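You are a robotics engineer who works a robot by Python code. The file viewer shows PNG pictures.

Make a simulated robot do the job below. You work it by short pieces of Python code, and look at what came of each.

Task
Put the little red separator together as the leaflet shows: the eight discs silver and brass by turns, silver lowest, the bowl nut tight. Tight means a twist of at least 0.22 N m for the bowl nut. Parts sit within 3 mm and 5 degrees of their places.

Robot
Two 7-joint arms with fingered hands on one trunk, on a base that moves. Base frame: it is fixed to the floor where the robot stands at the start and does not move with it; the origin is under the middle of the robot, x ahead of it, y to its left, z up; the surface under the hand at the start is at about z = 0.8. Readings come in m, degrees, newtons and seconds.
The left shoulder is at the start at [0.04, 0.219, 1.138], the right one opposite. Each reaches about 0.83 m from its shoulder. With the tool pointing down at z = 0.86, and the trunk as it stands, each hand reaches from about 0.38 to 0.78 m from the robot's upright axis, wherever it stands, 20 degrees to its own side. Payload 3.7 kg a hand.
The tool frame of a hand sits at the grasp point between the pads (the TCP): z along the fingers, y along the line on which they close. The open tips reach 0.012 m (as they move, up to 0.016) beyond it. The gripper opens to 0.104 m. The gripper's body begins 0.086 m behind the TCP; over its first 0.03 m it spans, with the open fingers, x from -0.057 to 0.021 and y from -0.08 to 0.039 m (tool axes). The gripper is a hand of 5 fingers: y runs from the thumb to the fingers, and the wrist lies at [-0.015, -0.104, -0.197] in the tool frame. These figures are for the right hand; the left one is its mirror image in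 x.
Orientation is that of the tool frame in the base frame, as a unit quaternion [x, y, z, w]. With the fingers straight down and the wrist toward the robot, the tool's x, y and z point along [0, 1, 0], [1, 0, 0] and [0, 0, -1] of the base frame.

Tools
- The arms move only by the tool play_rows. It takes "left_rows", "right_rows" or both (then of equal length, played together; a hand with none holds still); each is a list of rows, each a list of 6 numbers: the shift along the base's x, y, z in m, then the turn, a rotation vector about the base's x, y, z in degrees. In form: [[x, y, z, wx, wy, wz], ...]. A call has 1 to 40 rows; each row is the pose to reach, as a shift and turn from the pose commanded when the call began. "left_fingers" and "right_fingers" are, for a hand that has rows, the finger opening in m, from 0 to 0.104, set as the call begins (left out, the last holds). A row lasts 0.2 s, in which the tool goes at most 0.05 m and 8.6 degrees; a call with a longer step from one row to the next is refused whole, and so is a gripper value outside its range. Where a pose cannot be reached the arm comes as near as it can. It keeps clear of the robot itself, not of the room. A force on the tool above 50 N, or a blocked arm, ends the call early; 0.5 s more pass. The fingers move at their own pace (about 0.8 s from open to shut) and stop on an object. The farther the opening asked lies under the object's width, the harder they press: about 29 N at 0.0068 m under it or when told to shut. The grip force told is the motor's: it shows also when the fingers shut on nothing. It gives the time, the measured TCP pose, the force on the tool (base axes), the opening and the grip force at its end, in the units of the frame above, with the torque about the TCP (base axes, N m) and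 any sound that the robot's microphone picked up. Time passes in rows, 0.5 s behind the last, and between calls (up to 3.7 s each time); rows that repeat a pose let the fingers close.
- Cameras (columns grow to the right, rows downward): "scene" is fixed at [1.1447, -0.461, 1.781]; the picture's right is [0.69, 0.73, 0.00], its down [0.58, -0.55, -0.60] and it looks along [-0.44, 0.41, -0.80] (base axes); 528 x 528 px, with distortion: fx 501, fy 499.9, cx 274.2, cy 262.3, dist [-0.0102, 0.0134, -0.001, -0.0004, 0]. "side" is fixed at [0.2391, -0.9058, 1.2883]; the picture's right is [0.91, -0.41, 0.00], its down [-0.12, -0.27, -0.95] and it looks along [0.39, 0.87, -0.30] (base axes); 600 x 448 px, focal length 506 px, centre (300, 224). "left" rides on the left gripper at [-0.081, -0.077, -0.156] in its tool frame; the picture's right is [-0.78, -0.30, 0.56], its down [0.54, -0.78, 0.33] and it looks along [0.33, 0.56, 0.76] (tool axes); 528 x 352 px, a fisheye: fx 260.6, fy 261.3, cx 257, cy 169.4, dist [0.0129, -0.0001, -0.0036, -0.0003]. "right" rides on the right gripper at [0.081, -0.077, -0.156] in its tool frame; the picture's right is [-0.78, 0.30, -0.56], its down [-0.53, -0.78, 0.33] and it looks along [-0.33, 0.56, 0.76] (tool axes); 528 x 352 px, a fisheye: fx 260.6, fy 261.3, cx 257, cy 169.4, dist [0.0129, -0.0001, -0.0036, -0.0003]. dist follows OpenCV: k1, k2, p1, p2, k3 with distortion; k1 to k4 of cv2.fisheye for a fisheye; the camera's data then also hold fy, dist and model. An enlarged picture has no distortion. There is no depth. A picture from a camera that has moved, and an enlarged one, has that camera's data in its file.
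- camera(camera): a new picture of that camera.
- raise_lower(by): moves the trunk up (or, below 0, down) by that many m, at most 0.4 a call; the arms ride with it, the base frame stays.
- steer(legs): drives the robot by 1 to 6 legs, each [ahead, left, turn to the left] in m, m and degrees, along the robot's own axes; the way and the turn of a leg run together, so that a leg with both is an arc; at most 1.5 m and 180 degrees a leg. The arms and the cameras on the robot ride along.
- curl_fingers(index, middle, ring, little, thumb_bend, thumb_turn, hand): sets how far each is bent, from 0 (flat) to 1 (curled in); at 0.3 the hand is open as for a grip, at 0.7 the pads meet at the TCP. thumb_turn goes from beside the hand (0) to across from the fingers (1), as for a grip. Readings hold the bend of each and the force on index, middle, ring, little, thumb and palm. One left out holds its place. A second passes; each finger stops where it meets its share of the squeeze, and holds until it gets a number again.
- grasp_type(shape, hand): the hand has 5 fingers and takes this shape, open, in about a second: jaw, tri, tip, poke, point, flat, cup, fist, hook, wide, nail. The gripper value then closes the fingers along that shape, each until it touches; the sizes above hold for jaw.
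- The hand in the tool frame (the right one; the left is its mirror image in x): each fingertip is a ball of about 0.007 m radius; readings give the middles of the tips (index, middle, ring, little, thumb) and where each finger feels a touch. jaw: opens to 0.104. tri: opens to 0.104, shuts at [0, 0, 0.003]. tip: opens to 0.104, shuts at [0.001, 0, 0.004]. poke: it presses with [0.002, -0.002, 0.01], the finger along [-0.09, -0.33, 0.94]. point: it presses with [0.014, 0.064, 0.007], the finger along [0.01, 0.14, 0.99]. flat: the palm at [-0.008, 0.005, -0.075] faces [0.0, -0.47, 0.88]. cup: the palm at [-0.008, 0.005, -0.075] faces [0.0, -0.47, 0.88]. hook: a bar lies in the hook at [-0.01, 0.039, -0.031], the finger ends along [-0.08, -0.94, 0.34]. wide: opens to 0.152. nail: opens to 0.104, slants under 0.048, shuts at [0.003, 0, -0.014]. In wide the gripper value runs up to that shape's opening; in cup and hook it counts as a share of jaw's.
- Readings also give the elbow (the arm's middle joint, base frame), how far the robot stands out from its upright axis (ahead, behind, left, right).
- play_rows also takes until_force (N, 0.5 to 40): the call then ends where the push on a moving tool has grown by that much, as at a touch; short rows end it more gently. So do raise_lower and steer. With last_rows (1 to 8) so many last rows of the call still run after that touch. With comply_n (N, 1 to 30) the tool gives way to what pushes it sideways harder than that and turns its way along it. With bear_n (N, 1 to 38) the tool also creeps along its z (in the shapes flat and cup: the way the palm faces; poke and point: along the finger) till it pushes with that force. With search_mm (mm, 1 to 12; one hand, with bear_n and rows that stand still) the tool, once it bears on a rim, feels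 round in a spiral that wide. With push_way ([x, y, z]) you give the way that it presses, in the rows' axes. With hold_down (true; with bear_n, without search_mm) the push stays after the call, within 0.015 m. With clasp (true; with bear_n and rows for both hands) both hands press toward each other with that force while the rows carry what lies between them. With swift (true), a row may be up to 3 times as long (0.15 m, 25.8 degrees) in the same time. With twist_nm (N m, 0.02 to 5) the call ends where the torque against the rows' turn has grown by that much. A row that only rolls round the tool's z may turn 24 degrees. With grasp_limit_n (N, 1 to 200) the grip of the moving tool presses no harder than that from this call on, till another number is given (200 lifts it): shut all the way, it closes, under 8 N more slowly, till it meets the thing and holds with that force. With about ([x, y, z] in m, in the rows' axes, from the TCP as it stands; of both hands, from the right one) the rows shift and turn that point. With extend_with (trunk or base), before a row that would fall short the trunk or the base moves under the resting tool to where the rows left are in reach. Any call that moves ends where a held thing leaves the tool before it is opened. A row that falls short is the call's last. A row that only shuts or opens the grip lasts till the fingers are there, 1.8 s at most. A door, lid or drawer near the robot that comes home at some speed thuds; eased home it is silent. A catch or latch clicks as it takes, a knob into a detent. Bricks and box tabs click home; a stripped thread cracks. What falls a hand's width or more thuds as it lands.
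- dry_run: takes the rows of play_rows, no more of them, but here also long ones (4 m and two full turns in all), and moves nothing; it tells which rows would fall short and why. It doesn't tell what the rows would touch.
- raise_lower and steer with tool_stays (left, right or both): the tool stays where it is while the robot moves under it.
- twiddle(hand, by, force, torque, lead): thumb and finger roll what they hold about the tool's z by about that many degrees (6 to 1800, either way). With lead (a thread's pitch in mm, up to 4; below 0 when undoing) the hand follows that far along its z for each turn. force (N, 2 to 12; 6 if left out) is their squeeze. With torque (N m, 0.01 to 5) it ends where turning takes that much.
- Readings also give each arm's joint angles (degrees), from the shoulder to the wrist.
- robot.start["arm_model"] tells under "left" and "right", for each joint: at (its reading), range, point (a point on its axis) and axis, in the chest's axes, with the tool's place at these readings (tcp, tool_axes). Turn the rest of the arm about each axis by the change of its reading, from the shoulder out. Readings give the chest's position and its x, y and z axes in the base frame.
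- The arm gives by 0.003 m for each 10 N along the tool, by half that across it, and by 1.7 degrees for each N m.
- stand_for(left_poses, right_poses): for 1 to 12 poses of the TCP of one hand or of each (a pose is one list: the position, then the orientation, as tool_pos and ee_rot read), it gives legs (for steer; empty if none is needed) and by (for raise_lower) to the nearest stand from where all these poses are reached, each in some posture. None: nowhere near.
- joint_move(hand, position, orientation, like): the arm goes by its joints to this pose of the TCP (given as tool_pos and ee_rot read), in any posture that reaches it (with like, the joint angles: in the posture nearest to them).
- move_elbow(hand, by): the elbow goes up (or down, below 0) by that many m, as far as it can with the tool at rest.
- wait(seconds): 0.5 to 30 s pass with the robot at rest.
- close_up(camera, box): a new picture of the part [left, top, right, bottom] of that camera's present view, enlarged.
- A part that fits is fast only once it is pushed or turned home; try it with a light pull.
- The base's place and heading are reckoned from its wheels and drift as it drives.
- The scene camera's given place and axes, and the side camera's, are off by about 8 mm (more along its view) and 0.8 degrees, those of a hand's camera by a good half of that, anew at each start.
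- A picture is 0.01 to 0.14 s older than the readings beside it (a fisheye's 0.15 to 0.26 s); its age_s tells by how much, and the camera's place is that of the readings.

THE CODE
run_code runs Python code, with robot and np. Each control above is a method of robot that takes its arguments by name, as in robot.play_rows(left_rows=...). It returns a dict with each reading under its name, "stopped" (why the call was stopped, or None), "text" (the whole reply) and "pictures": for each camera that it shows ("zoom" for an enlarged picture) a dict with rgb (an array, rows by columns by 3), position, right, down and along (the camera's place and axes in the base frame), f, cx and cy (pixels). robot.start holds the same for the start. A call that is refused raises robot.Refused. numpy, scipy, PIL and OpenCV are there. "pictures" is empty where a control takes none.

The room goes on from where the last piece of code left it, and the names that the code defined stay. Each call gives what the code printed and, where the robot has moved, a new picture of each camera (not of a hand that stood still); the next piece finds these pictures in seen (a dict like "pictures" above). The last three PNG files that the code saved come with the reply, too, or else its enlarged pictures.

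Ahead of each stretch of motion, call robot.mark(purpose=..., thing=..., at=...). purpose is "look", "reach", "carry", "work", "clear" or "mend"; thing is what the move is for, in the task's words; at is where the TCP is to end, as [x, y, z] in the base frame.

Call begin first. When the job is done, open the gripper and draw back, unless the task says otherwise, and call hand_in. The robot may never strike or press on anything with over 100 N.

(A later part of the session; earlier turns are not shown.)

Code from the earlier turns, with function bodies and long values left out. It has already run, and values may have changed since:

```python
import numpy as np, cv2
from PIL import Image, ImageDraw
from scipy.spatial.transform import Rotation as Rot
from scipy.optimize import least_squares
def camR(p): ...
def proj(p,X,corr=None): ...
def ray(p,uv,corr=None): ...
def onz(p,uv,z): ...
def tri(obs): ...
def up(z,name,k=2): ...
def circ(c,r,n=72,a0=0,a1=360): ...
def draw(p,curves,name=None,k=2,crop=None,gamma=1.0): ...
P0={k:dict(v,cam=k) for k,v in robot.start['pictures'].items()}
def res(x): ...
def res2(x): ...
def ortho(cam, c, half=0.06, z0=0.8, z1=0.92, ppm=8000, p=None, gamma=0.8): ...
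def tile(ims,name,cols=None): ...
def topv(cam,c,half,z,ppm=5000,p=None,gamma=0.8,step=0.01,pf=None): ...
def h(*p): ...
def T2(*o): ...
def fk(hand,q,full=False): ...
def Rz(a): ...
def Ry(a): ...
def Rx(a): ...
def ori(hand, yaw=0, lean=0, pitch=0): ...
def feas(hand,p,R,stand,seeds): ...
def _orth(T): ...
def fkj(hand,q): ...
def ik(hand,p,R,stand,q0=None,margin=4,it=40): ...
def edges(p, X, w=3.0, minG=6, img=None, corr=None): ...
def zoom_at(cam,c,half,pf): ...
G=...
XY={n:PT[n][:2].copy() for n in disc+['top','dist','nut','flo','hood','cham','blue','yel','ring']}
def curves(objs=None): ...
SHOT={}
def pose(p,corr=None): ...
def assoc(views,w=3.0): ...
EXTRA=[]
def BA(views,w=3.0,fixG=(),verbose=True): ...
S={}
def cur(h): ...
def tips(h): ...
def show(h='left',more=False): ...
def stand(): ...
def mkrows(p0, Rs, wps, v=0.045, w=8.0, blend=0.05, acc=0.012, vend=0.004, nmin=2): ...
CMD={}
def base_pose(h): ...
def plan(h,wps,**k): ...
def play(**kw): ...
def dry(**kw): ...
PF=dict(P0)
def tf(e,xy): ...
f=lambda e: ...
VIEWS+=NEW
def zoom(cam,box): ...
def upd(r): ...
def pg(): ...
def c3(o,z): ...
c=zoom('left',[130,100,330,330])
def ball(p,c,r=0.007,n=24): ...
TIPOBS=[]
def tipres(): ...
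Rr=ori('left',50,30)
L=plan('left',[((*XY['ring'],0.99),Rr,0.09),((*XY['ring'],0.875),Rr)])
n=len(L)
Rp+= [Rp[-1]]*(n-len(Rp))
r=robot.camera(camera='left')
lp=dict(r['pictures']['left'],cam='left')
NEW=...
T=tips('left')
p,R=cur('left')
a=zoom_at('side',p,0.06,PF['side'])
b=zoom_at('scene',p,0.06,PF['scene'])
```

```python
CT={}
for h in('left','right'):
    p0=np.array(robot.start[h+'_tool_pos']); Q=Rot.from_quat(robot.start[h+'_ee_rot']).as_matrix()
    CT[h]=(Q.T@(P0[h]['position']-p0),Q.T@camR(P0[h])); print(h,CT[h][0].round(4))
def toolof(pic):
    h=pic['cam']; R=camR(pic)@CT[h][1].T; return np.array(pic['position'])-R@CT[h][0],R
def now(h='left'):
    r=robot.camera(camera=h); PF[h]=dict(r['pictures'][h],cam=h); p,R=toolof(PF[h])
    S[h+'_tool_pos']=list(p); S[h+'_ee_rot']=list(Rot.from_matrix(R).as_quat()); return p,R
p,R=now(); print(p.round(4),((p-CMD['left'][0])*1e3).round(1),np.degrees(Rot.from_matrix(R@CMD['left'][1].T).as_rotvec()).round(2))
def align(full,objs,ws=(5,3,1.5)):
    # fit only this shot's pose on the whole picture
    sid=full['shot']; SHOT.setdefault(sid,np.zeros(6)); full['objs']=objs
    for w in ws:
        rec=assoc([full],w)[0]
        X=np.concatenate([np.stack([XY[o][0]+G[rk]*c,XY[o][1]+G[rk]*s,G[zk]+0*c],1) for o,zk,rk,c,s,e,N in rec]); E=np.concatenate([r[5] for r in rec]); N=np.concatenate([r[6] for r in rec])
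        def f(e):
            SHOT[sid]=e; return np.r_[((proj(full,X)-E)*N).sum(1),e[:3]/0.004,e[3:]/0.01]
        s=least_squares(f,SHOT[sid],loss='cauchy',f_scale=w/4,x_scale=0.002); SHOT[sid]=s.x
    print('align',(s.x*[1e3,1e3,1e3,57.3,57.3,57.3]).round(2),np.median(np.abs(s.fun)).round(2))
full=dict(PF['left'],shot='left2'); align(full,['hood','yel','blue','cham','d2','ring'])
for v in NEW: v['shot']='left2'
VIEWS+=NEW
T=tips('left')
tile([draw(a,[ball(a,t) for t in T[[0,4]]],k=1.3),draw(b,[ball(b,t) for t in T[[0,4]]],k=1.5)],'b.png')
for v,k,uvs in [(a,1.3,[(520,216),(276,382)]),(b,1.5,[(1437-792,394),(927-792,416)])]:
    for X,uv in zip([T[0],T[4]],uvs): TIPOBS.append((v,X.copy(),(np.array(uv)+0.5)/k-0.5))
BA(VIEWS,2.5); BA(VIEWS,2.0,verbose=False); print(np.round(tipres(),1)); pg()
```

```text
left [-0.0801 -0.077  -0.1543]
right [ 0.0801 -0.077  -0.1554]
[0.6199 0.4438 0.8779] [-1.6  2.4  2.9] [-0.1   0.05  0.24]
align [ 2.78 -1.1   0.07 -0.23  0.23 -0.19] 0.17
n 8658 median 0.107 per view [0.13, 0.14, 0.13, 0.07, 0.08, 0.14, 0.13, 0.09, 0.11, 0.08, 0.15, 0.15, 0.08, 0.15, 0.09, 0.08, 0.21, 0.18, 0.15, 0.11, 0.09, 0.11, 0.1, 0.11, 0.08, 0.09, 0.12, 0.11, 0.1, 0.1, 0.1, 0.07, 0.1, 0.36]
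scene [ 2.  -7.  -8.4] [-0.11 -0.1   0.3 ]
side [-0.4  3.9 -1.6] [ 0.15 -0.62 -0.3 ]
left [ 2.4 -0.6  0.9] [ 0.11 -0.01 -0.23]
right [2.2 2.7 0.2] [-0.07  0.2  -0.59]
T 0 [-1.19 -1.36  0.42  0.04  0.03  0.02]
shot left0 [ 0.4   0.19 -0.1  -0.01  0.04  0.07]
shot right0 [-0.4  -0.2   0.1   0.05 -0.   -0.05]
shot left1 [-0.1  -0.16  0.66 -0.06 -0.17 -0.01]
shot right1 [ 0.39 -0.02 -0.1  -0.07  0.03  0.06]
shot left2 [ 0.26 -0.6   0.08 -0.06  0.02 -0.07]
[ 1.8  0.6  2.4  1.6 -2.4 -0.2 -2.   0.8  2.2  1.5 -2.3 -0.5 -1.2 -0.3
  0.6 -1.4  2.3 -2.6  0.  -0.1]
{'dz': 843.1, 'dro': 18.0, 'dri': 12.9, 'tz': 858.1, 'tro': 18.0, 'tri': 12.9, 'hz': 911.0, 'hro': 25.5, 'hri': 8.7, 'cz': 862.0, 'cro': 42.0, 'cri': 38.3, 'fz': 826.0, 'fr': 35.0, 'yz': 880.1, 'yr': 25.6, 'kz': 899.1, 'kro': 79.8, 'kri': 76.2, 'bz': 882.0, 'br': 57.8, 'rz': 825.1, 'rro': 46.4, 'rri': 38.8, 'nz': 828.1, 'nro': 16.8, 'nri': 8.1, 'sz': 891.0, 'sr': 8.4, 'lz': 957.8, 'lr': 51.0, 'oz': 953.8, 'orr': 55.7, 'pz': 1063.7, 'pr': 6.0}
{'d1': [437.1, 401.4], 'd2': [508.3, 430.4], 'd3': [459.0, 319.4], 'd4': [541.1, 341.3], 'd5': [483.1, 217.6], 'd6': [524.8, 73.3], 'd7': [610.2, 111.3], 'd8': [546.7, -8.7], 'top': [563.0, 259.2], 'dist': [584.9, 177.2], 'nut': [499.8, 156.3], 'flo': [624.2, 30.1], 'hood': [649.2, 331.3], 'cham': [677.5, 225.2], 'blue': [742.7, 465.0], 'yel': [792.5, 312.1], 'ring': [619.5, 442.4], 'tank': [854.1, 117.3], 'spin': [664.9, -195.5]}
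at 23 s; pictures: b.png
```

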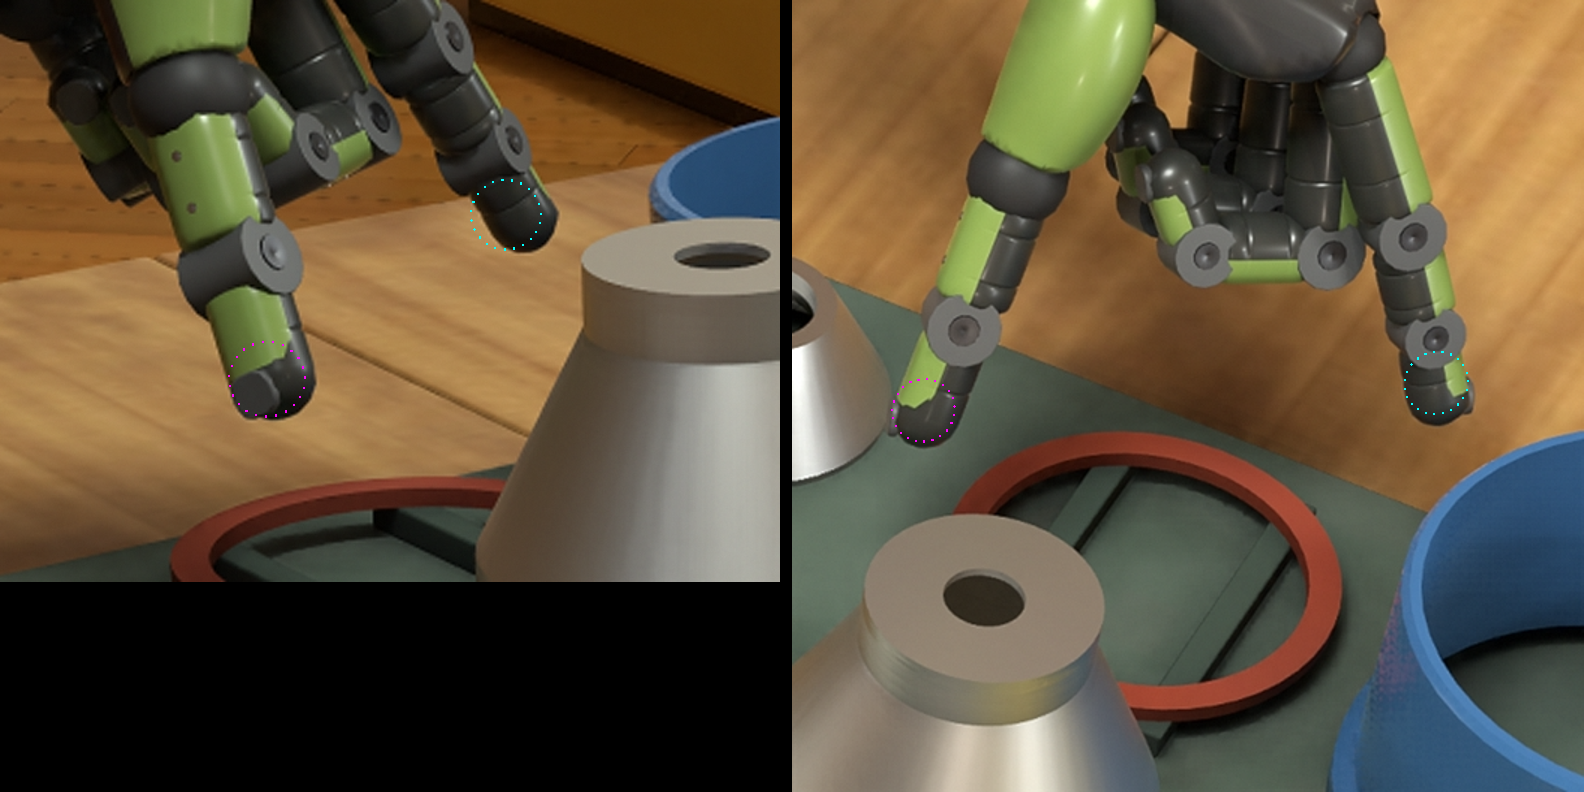

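```python
v1=[v for v in VIEWS if v.get('shot')=='left1'][0]
prs=[(P0['left'],robot.start['left_tool_pos']),(v1,[0.6514,0.0598,1.2623]),(v1,[0.6513,0.0587,1.2631]),(PF['left'],[0.6212,0.4433,0.8775])]
offs=[(camR(pic)@CT['left'][1].T).T@(np.array(pic['position'])-np.array(p)) for pic,p in prs]; print(np.round(offs,4))
old=CT['left'][0].copy(); CT['left']=(np.array([-0.0807,-0.077,-0.1556]),CT['left'][1]); CT['right']=(np.array([0.0807,-0.077,-0.1556]),CT['right'][1])
TT=[np.array([0.0003,0.0589,0.0012]),np.array([0.0,-0.059,0.0015])]
for i,(v,X,uv) in enumerate(TIPOBS):
    p,R=toolof(v1 if i<6 else PF['left']); TIPOBS[i]=(v,p+R@TT[i%2],uv)
BA(VIEWS,2.0); print(np.round(tipres(),1)); pg()
p,R=now(); print(p.round(4))
```

```text
[[-0.0801 -0.077  -0.1543]
 [-0.0797 -0.0763 -0.1552]
 [-0.0786 -0.0766 -0.1544]
 [-0.0792 -0.0775 -0.1553]]
n 8691 median 0.105 per view [0.13, 0.14, 0.12, 0.07, 0.08, 0.13, 0.11, 0.09, 0.09, 0.07, 0.12, 0.13, 0.08, 0.15, 0.08, 0.09, 0.21, 0.18, 0.15, 0.11, 0.08, 0.09, 0.1, 0.12, 0.08, 0.11, 0.12, 0.11, 0.11, 0.12, 0.1, 0.06, 0.11, 0.59]
scene [ 5.8 -7.2 -7.4] [-0.12 -0.19  0.2 ]
side [1.7 4.3 0.4] [ 0.15 -0.73 -0.34]
left [1.9 0.3 2.4] [ 0.05 -0.07 -0.34]
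right [0.8 1.8 1.1] [ 0.    0.17 -0.68]
T 0 [-1.23 -2.25  0.42 -0.11  0.03  0.03]
shot left0 [ 0.42  0.12 -0.17 -0.02  0.05  0.06]
shot right0 [-0.43 -0.12  0.15  0.05 -0.   -0.04]
shot left1 [-0.08 -0.28  0.48 -0.08 -0.15 -0.03]
shot right1 [ 0.42 -0.08 -0.18 -0.07  0.04  0.06]
shot left2 [ 0.58 -0.5   0.33 -0.03 -0.   -0.07]
[ 1.7  0.6  1.6  1.1 -0.  -0.8 -2.2 -0.1  1.   2.4 -1.8 -0.3  0.3  0.4
  0.4 -1.3  1.  -0.8 -0.4 -0.1]
{'dz': 841.7, 'dro': 18.0, 'dri': 12.9, 'tz': 856.7, 'tro': 18.0, 'tri': 12.9, 'hz': 909.6, 'hro': 25.5, 'hri': 8.7, 'cz': 860.7, 'cro': 42.0, 'cri': 38.3, 'fz': 824.7, 'fr': 35.0, 'yz': 878.7, 'yr': 25.6, 'kz': 897.7, 'kro': 79.8, 'kri': 76.2, 'bz': 880.5, 'br': 57.8, 'rz': 823.6, 'rro': 46.4, 'rri': 38.8, 'nz': 826.7, 'nro': 16.8, 'nri': 8.1, 'sz': 889.6, 'sr': 8.4, 'lz': 956.5, 'lr': 51.0, 'oz': 952.5, 'orr': 55.8, 'pz': 1062.3, 'pr': 6.0}
{'d1': [437.2, 401.8], 'd2': [508.3, 430.9], 'd3': [459.3, 319.8], 'd4': [541.3, 341.9], 'd5': [483.6, 218.1], 'd6': [525.6, 74.0], 'd7': [610.9, 112.1], 'd8': [547.7, -8.0], 'top': [563.4, 259.9], 'dist': [585.5, 178.0], 'nut': [500.4, 156.9], 'flo': [625.1, 30.9], 'hood': [649.4, 332.2], 'cham': [677.9, 226.2], 'blue': [742.6, 466.1], 'yel': [792.7, 313.3], 'ring': [619.5, 443.2], 'tank': [854.8, 118.7], 'spin': [666.3, -194.4]}
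[0.62   0.4436 0.8764]
at 25 s; pictures: none, as the robot has not moved
```

```python
def base_pose(h): return cur(h)
def go(h,wps,fingers=None,v=0.045,w=8.0,acc=0.012,vend=0.004,blend=0.05,check=False,**kw):
    now(h); rows=plan(h,wps,v=v,w=w,acc=acc,vend=vend,blend=blend)
    if check:
        t=robot.dry_run(**{h+'_rows':rows})['text']
        if not t.startswith('every row is in reach'): print('DRY',t[:600]); raise RuntimeError('not in reach')
    if fingers is not None: kw[h+'_fingers']=fingers
    r=play(**{h+'_rows':rows},**kw); p,R=now(h)
    Rt=[x[1] for x in wps if x[1] is not None]
    print('go n=%d err'%len(rows),((p-np.array(wps[-1][0]))*1e3).round(1),(np.degrees(Rot.from_matrix(R@Rt[-1].T).as_rotvec()).round(1) if Rt else ''),end=' | '); show(h)
    return r
def grip(h,wd,limit=None,n=1,**kw):
    if limit is not None: kw['grasp_limit_n']=limit
    r=play(**{h+'_rows':[[0,0,0,0,0,0]]*n,h+'_fingers':wd},**kw); show(h); print('  tips',S[h+'_fingertips'][0],S[h+'_fingertips'][1],S[h+'_fingertips'][4]); return r
def play(**kw):
    if 'left_rows' in kw and 'right_rows' in kw:
        n=max(len(kw['left_rows']),len(kw['right_rows']))
        for h in('left','right'): kw[h+'_rows']=kw[h+'_rows']+[kw[h+'_rows'][-1]]*(n-len(kw[h+'_rows']))
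    r=upd(robot.play_rows(**kw))
    ex=[l for l in r['text'].split('\n') if not l.startswith(('left_','right_','t:','trunk travel','robot x','stands out','chest ','left joints allow','right joints allow'))]
    if ex: print('>>',' | '.join(ex))
    return r
tg=c3('ring',G['rz']+0.0002)-Rr@np.array([0,0,0.0017])
robot.mark(purpose='reach',thing='rubber ring',at=tg.tolist())
go('left',[(tg,Rr)],v=0.02,acc=0.008,vend=0.003)
```

```text
go n=6 err [ 1.3 -3.3  0.7] [-0.1  0.   0.1] | t 27.5 stop None left pos [0.6201 0.4404 0.8261] F [0.8, 0.0, 0.7] M [0.03, -0.03, -0.01] w 0.0975 g 0.1 ff [0.1, 0.1, 0.1, 0.0, 0.1, 0.0] q [88.6, 104.6, -134.1, 107.6, 1.4, -33.9, 149.2]
at 28 s; pictures: scene, left, side
```

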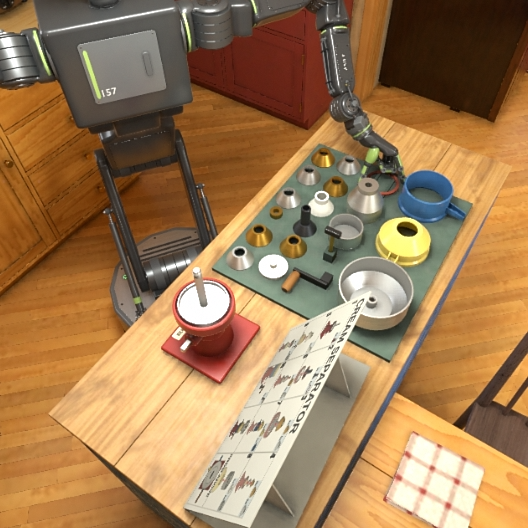

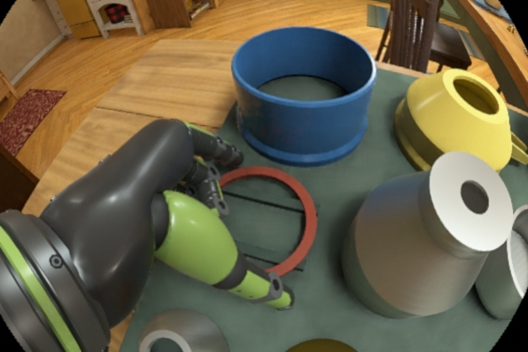

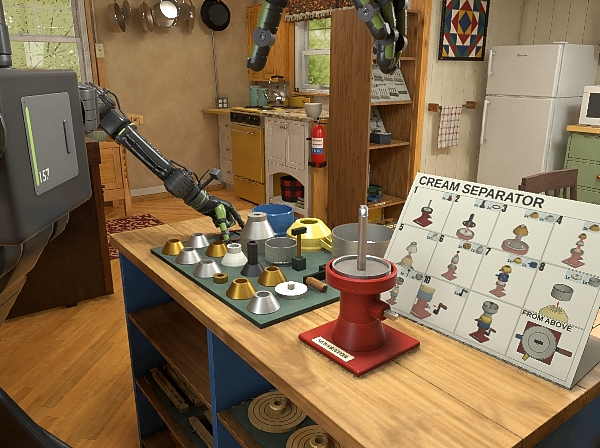

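```python
p,R=now(); print(p.round(4),S['chest position'])
full=dict(PF['left'],shot='left3'); align(full,['hood','yel','blue','d2','ring'])
T=np.array([p+R@t for t in TT]); print(T.round(4),T.mean(0).round(4))
c=zoom('left',[190,130,340,320]); c['shot']='left3'
a=zoom_at('side',p,0.06,PF['side']); b=zoom_at('scene',p,0.06,PF['scene'])
tile([draw(v,[ball(v,t) for t in T]+curves(['ring']),k=k) for v,k in [(a,1.3),(b,1.5),(c,1.5)]],'b.png',2)
```

```text
[0.62   0.4405 0.8261] [0.1089, 0.0217, 1.2059]
align [ 0.89  0.39 -0.08 -0.09  0.09  0.07] 0.14
[[0.6581 0.4854 0.8247]
 [0.5827 0.3947 0.8249]] [0.6204 0.4401 0.8248]
at 32 s; pictures: b.png
```

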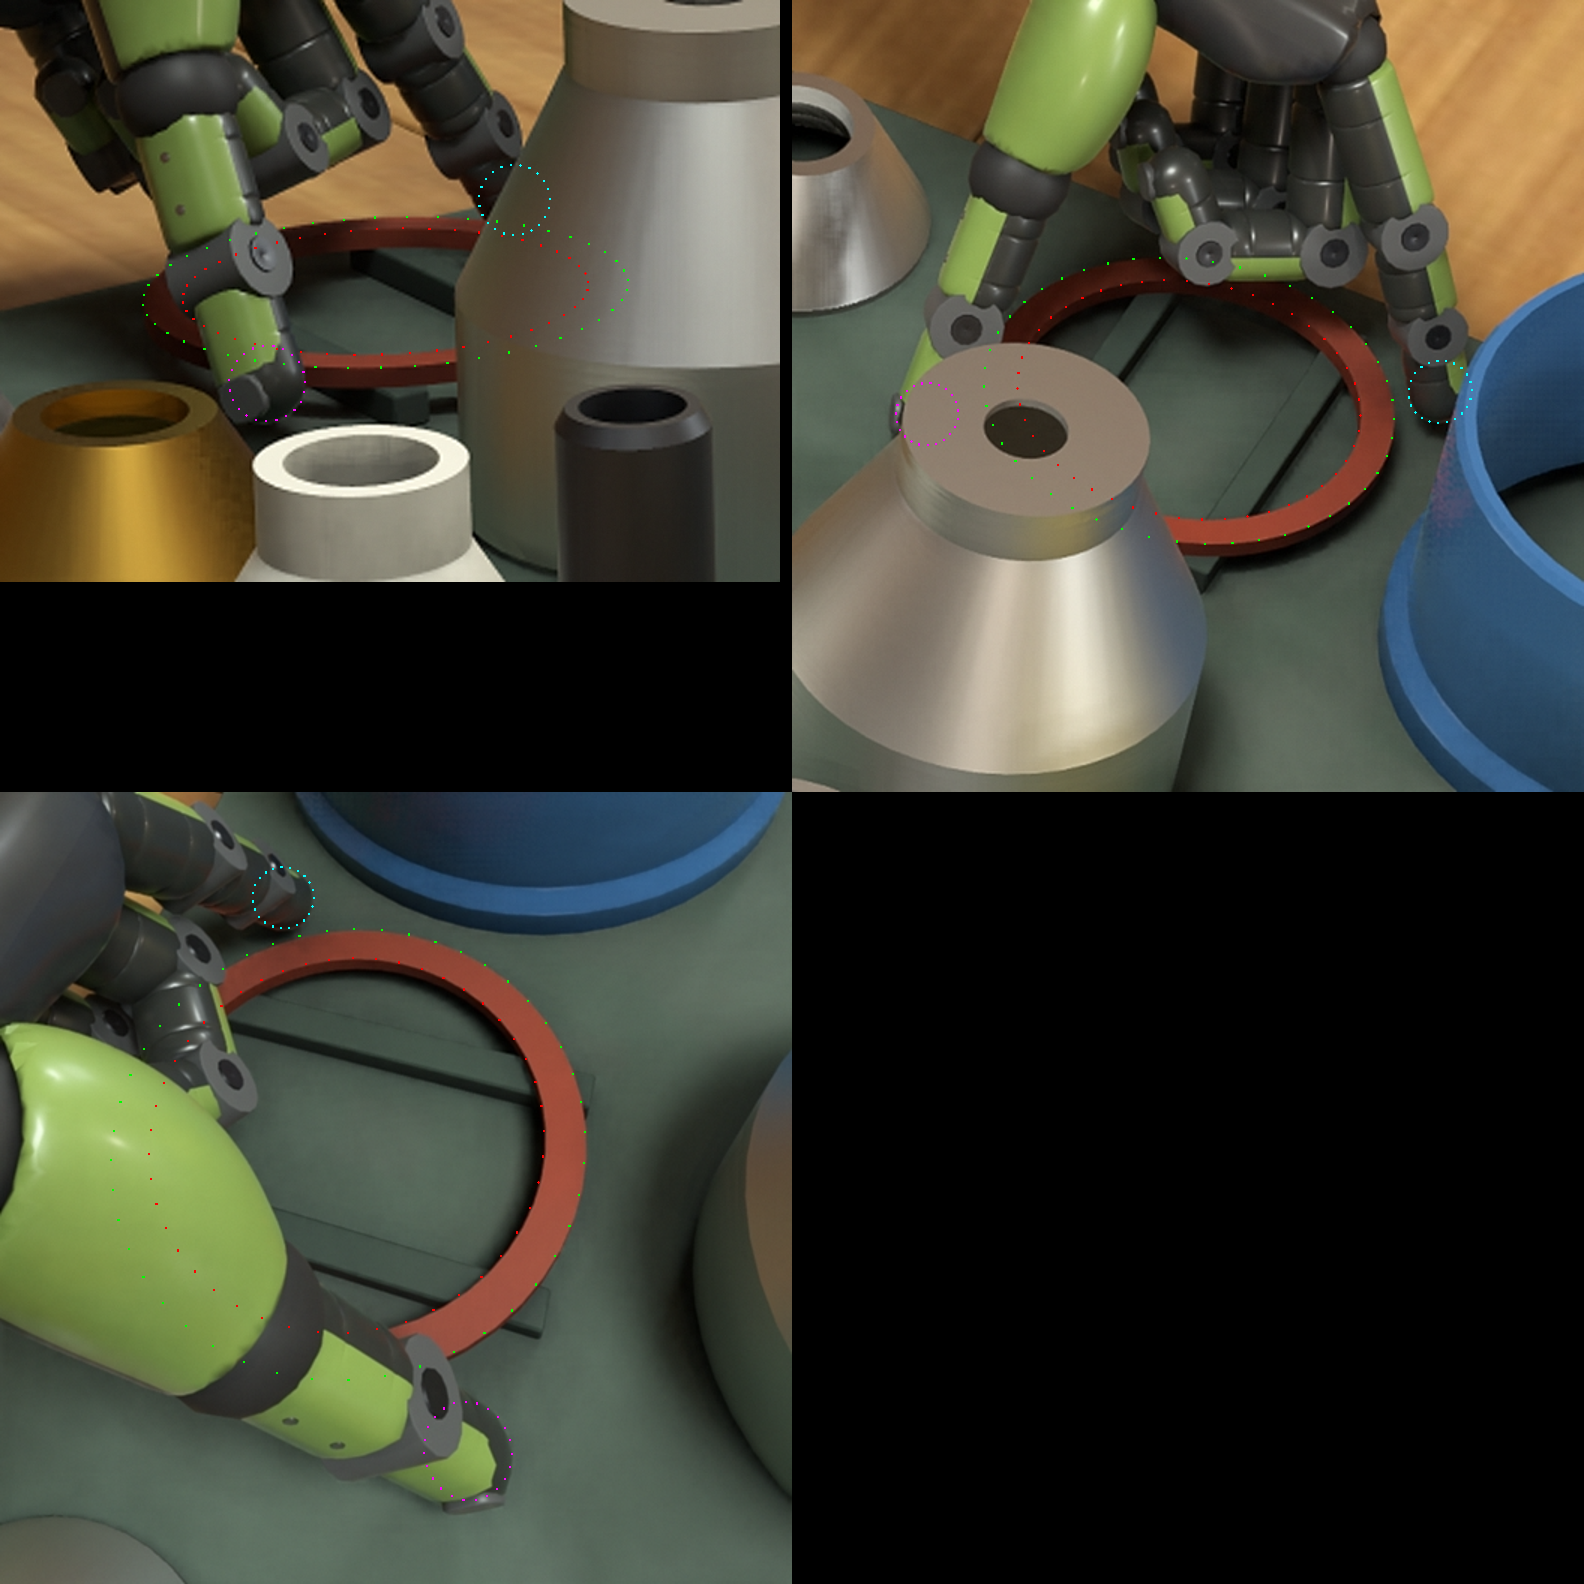

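```python
go('left',[(tg+[0,0,-0.0003],Rr)])
grip('left',0.0,limit=6)
p,R=now(); print(p.round(4), tips('left')[[0,4]].round(4))
a=zoom_at('side',p,0.06,PF['side']); b=zoom_at('scene',p,0.06,PF['scene'])
tile([draw(v,curves(['ring']),k=k) for v,k in [(a,1.3),(b,1.5)]],'b.png',2)
```

```text
go n=2 err [0.8 1.1 0.1] [-0.2  0.   0.1] | t 34.7 stop None left pos [0.6196 0.4449 0.8251] F [-0.2, 0.1, -0.8] M [0.02, 0.01, 0.0] w 0.0975 g 0.1 ff [0.0, 0.0, 0.0, 0.1, 0.0, 0.0] q [88.7, 104.7, -134.4, 107.1, 1.0, -33.3, 149.5]
t 36.5 stop None left pos [0.6183 0.444  0.8235] F [-0.2, -0.1, 0.9] M [-0.01, -0.02, 0.01] w 0.0872 g 5.5 ff [1.8, 0.0, 0.1, 0.0, 1.4, 0.1] q [88.6, 104.7, -134.3, 107.1, 1.0, -33.3, 149.5]
  tips [-0.0004, 0.0417, 0.0052] [0.0088, -0.0036, -0.0509] [0.0006, -0.0471, 0.0048]
[0.6197 0.4448 0.8254] [[0.6487 0.4749 0.821 ]
 [0.5909 0.4074 0.8211]]
at 37 s; pictures: scene, left, side, b.png
```

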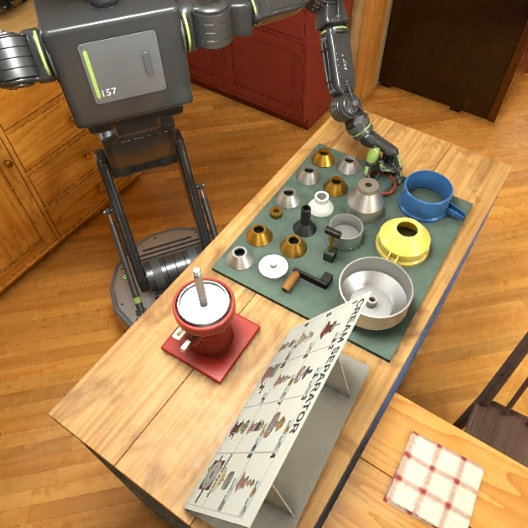

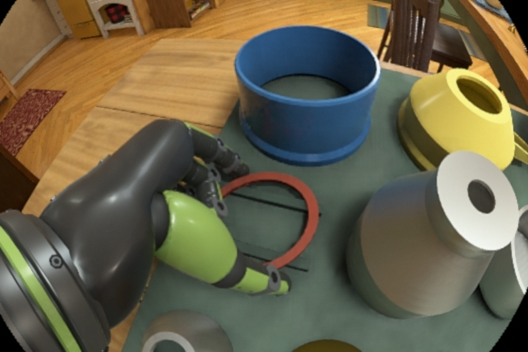

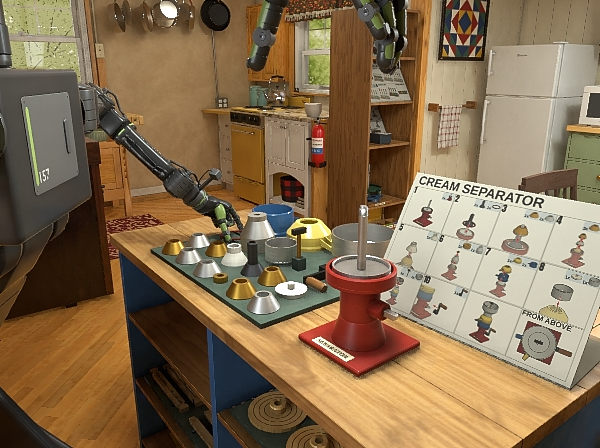

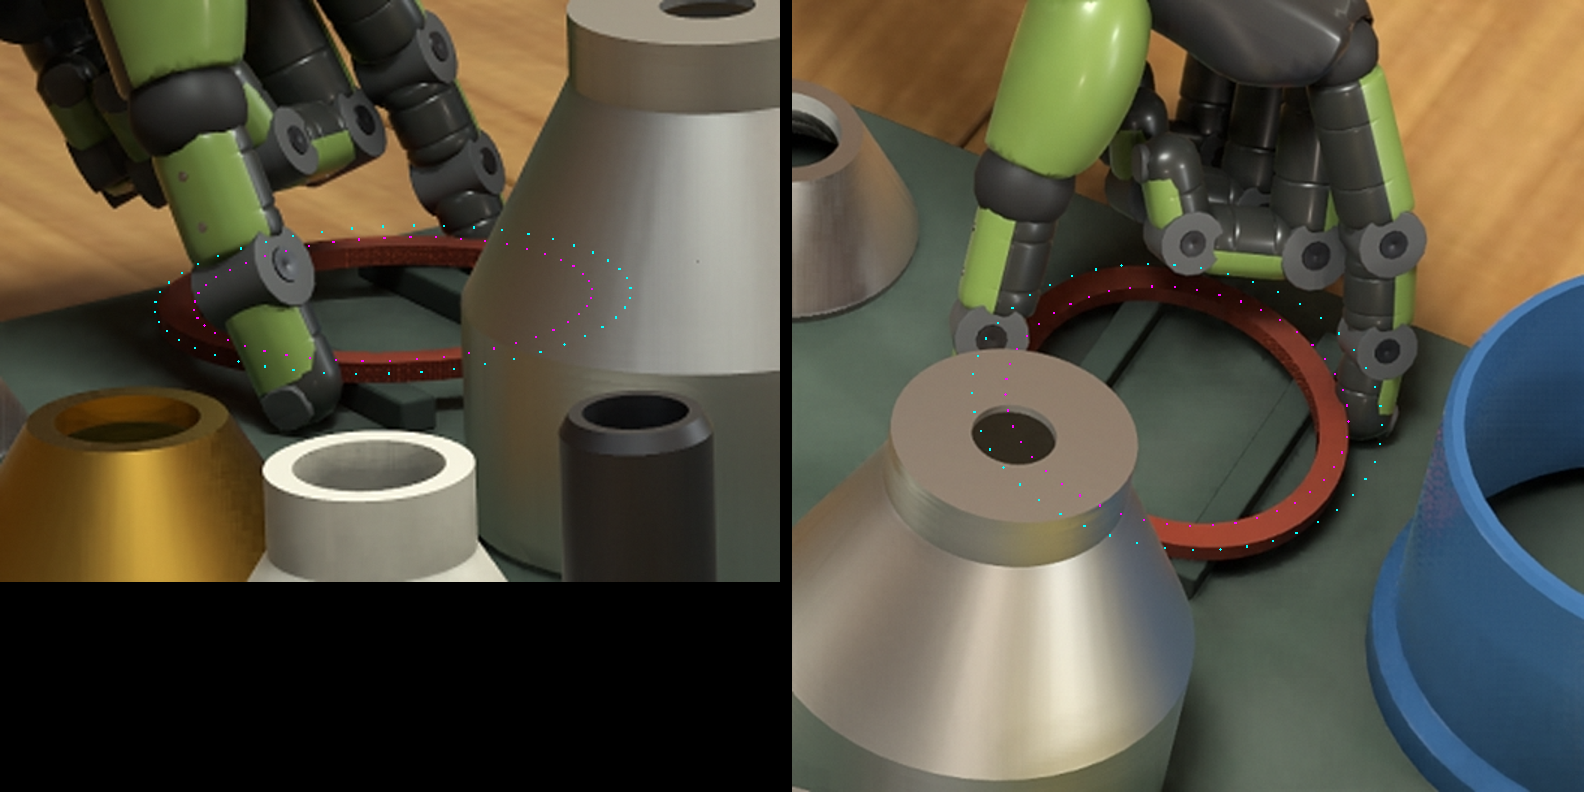

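```python
Rp0=ori('left',0,30)
p,R=now(); sp=XY['spin']
off=np.array([0,-0.001,0.003])   # ring centre in the tool frame
def at(c,R,off): return np.array(c)-R@off
robot.mark(purpose='carry',thing='rubber ring',at=[*sp,0.967])
go('left',[(p+[0,0,0.16],R,0.08),(at([*sp,1.135],Rp0,off),Rp0,0.05),(at([*sp,1.085],Rp0,off),Rp0)],check=True)
```

```text
go n=24 err [-1.4  1.5  0.6] [-0.1 -0.1 -0.2] | t 42.4 stop None left pos [ 0.6659 -0.1914  1.0882] F [-0.4, -0.7, 1.0] M [0.01, -0.02, -0.01] w 0.0427 g 6.1 ff [4.5, 0.1, 0.0, 0.0, 4.6, 0.0] q [87.5, 25.2, -79.0, 94.7, 49.4, -74.3, 102.6]
at 42 s; pictures: scene, left, side
```

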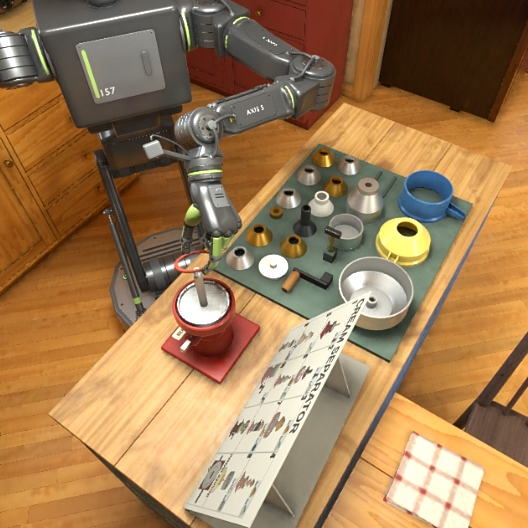

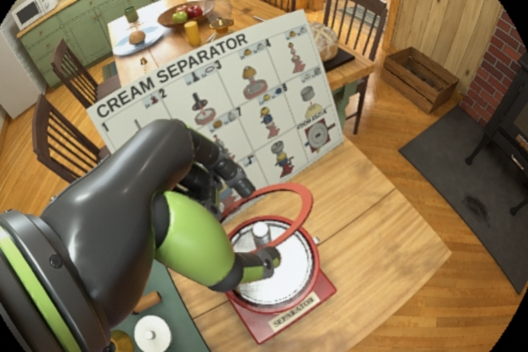

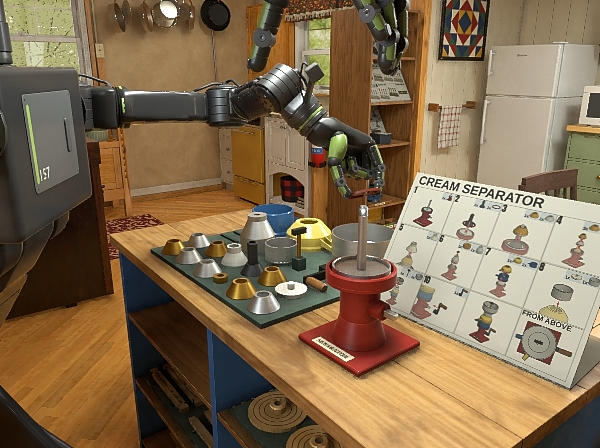

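```python
p,R=now(); show('left',True)
T=tips('left'); print(T[[0,4]].round(4))
a=zoom_at('side',p-[0,0,0.01],0.06,PF['side']); b=zoom_at('scene',p-[0,0,0.01],0.06,PF['scene']); c=zoom('left',[195,140,345,320])
tile([draw(v,[ball(v,t) for t in T[[0,4]]]+curves(['spin']),k=k) for v,k in [(a,1.3),(b,1.5),(c,1.5)]],'b.png',2)
```

```text
t 42.4 stop None left pos [ 0.6659 -0.1914  1.0882] F [-0.4, -0.7, 1.0] M [0.01, -0.02, -0.01] w 0.0427 g 6.1 ff [4.5, 0.1, 0.0, 0.0, 4.6, 0.0] q [87.5, 25.2, -79.0, 94.7, 49.4, -74.3, 102.6]
  tips [[0.0004, 0.0251, 0.0026], [0.0089, -0.0012, -0.0585], [0.0248, -0.0045, -0.0667], [0.0372, -0.0051, -0.0701], [0.0008, -0.0318, 0.0014]] bend [0.56, 1.0, 1.0, 1.0, 0.5, 1.0] R [[0.003, 1.0, 0.0], [0.866, -0.003, -0.501], [-0.501, 0.002, -0.866]] elbow [0.5393, 0.2116, 1.2014] chest [0.1078, 0.0193, 1.2081]
[[ 0.691  -0.1924  1.0858]
 [ 0.6341 -0.1913  1.0866]]
at 42 s; pictures: b.png
```

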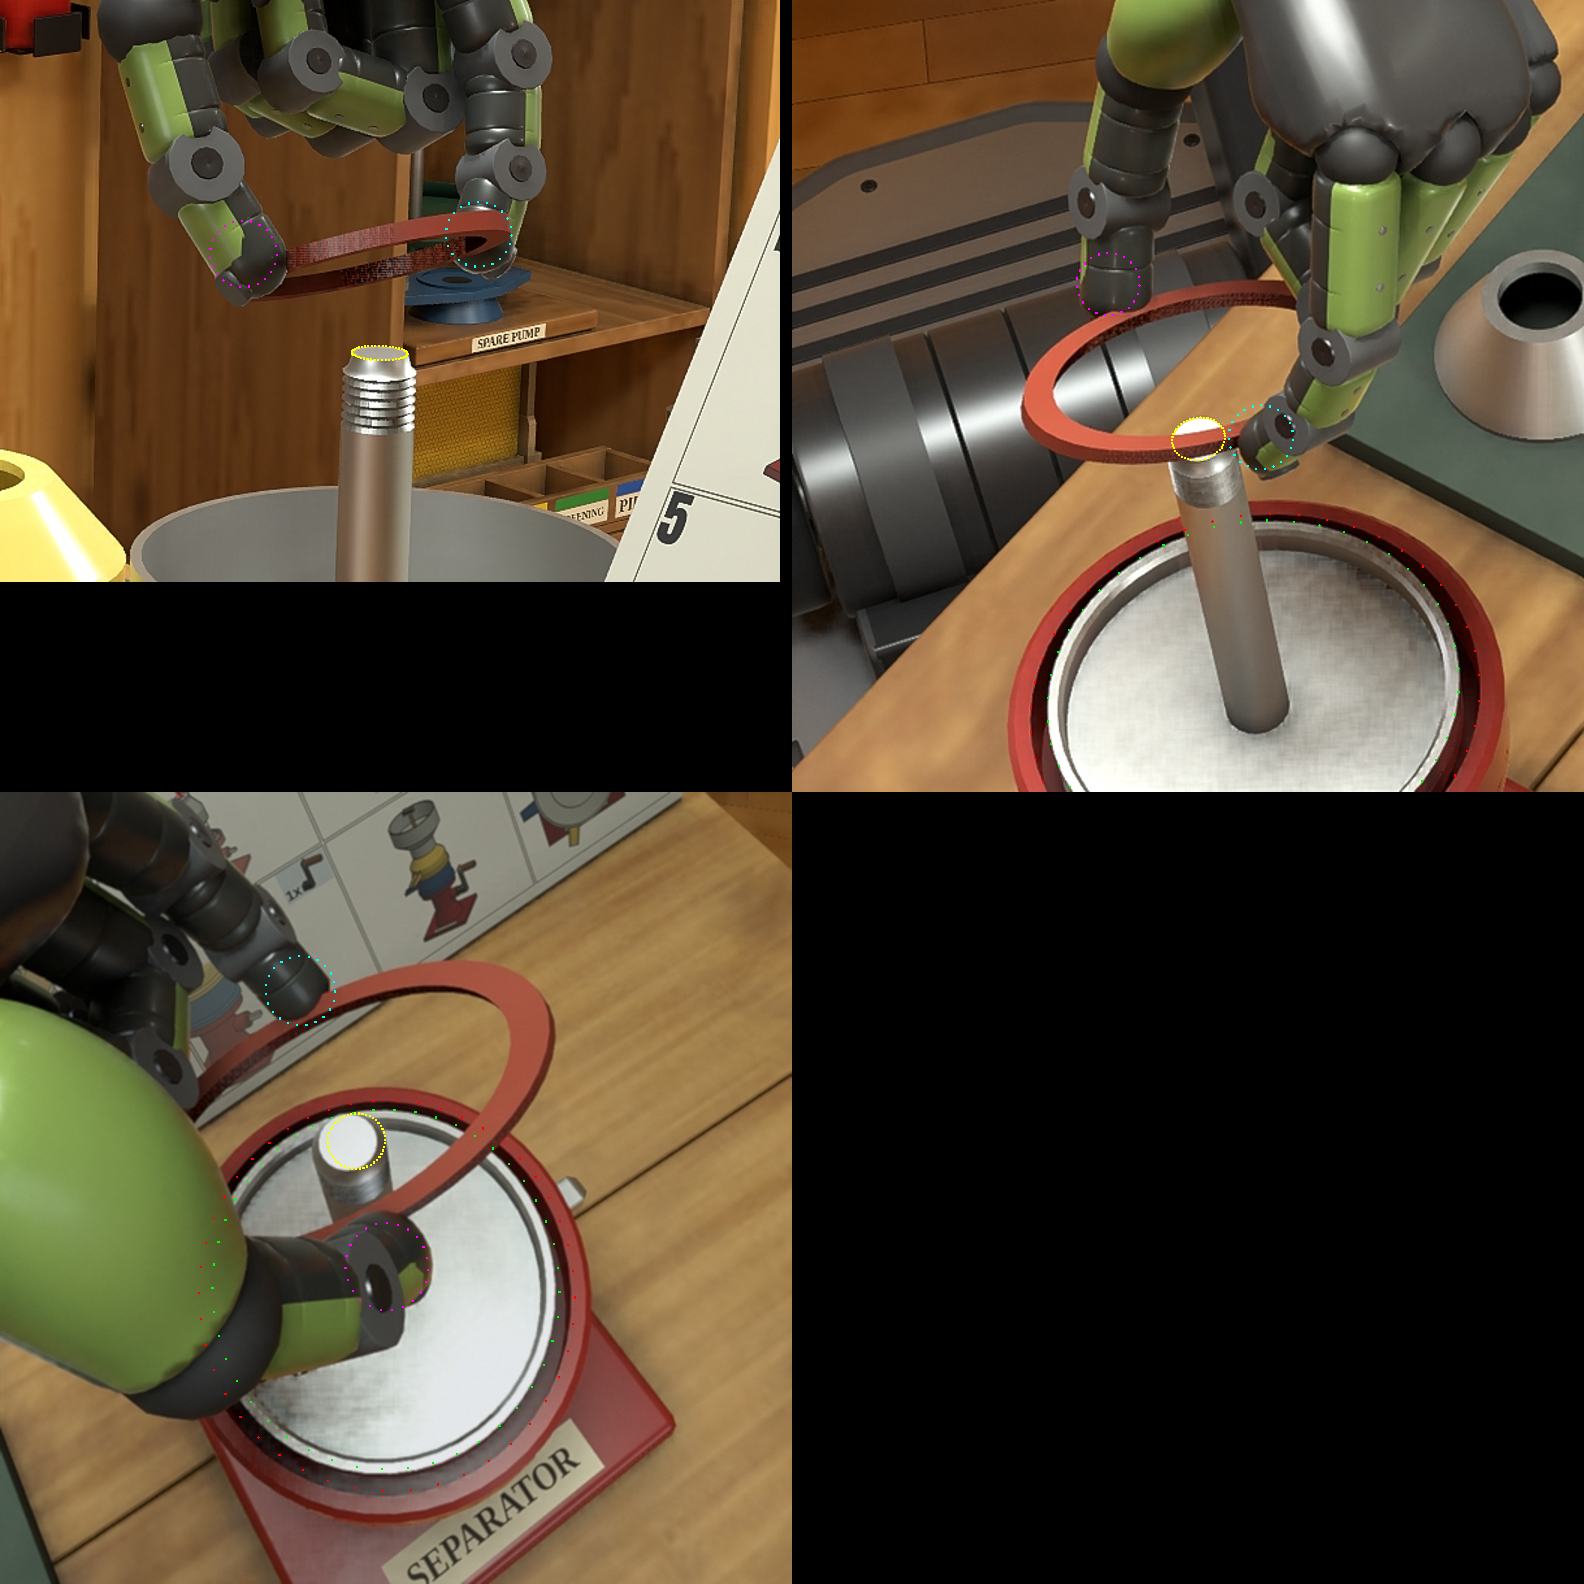

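```python
def ringpts(x,r,dz=0.002,n=60):
    a=np.linspace(0,2*np.pi,n); loc=np.stack([x[6]*r*np.cos(a),x[7]*r*np.sin(a),dz+0*a],1)
    return x[:3]+loc@Rot.from_rotvec(x[3:6]).as_matrix().T
obsr=[(b,1.5,(792,0),0.0464,[(1024,400),(1050,352),(1100,320),(1170,291),(1240,281),(1280,284),(1060,437),(1130,450),(1190,442)]),
      (b,1.5,(792,0),0.0388,[(1053,392),(1080,350),(1130,315),(1200,295),(1080,420),(1140,437)]),
      (c,1.5,(0,792),0.0464,[(330,992),(400,969),(460,961),(520,982),(548,1025),(535,1085),(490,1150),(430,1198),(230,1055)]),
      (c,1.5,(0,792),0.0388,[(340,1007),(420,986),(490,998),(511,1040),(490,1105),(440,1160),(370,1203)]),
      (a,1.3,(0,0),0.0464,[(300,247),(380,222),(460,210),(500,214)])]
def fr(x):
    r=[]
    for v,k,o,rad,pp in obsr:
        uv=proj(v,ringpts(x,rad,n=720)); q=(np.array(pp)-o+0.5)/k-0.5
        r+=list(np.linalg.norm(uv[None]-q[:,None],axis=2).min(1))
    return np.r_[r,x[5]*5]
s=least_squares(fr,[0.6626,-0.192,1.085,-0.4,0,0,0.5,1.0],x_scale=[.001]*3+[.02]*5,diff_step=None); xr=s.x
print(xr[:3].round(4),np.degrees(xr[3:6]).round(1),xr[6:].round(2),np.abs(s.fun).mean())
tile([draw(v,[ringpts(xr,0.0464),ringpts(xr,0.0388)],k=k) for v,k in [(a,1),(b,1),(c,1)]],'b.png',3)
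```

```text
[ 0.6642 -0.1913  1.0838] [-21.7  -0.6   0.9] [0.5  0.95] 1.359585523270077
at 42 s; pictures: b.png
```

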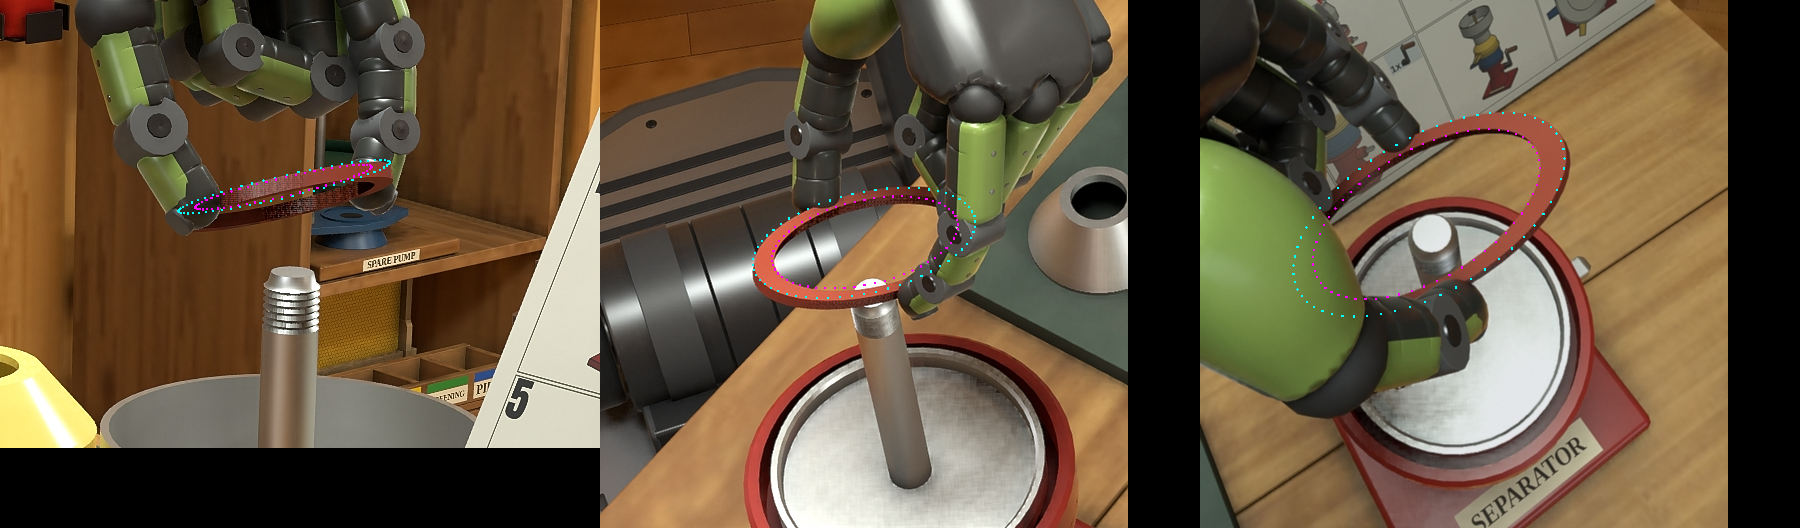

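```python
p,R=now()
go('left',[(np.array([sp[0]+0.0015,sp[1]+0.0003,0.992]),Rp0)],v=0.025,acc=0.008)
grip('left',0.083,n=4)
def look3(p,half=0.06,cv=lambda v:[],box=[195,130,345,320],name='b.png'):
    a=zoom_at('side',p,half,PF['side']); b=zoom_at('scene',p,half,PF['scene']); c=zoom('left',box)
    ims=[draw(v,cv(v),k=k) for v,k in [(a,1.2),(b,1.2),(c,1.2)]]
    o=Image.new('RGB',(1354,1172)); o.paste(ims[0],(0,0)); o.paste(ims[1],(720,0)); o.paste(ims[2],(0,538)); o.save(name)
    return a,b,c
p,R=now(); T=tips('left')
a,b,c=look3(p-[0,0,0.01],0.065,lambda v:curves(['spin']))
```

```text
go n=8 err [-1.   0.6 -0.1] [-0.1 -0.1 -0.2] | t 44.3 stop None left pos [ 0.6668 -0.1935  0.9919] F [-0.4, 0.3, -0.1] M [0.0, 0.02, -0.01] w 0.0738 g 5.7 ff [15.6, 0.1, 0.0, 0.0, 15.6, 0.0] q [78.4, 24.8, -84.1, 93.3, 39.1, -66.9, 107.2]
t 46.0 stop None left pos [ 0.6677 -0.1946  0.9904] F [-0.4, 0.5, 0.4] M [-0.01, 0.0, -0.01] w 0.0825 g 0.0 ff [0.0, 0.0, 0.0, 0.1, 0.1, 0.0] q [78.5, 24.8, -84.1, 93.3, 39.1, -66.9, 107.2]
  tips [0.0002, 0.0477, 0.004] [0.009, -0.0029, -0.0482] [-0.0001, -0.0488, 0.0027]
at 46 s; pictures: scene, left, side, b.png
```

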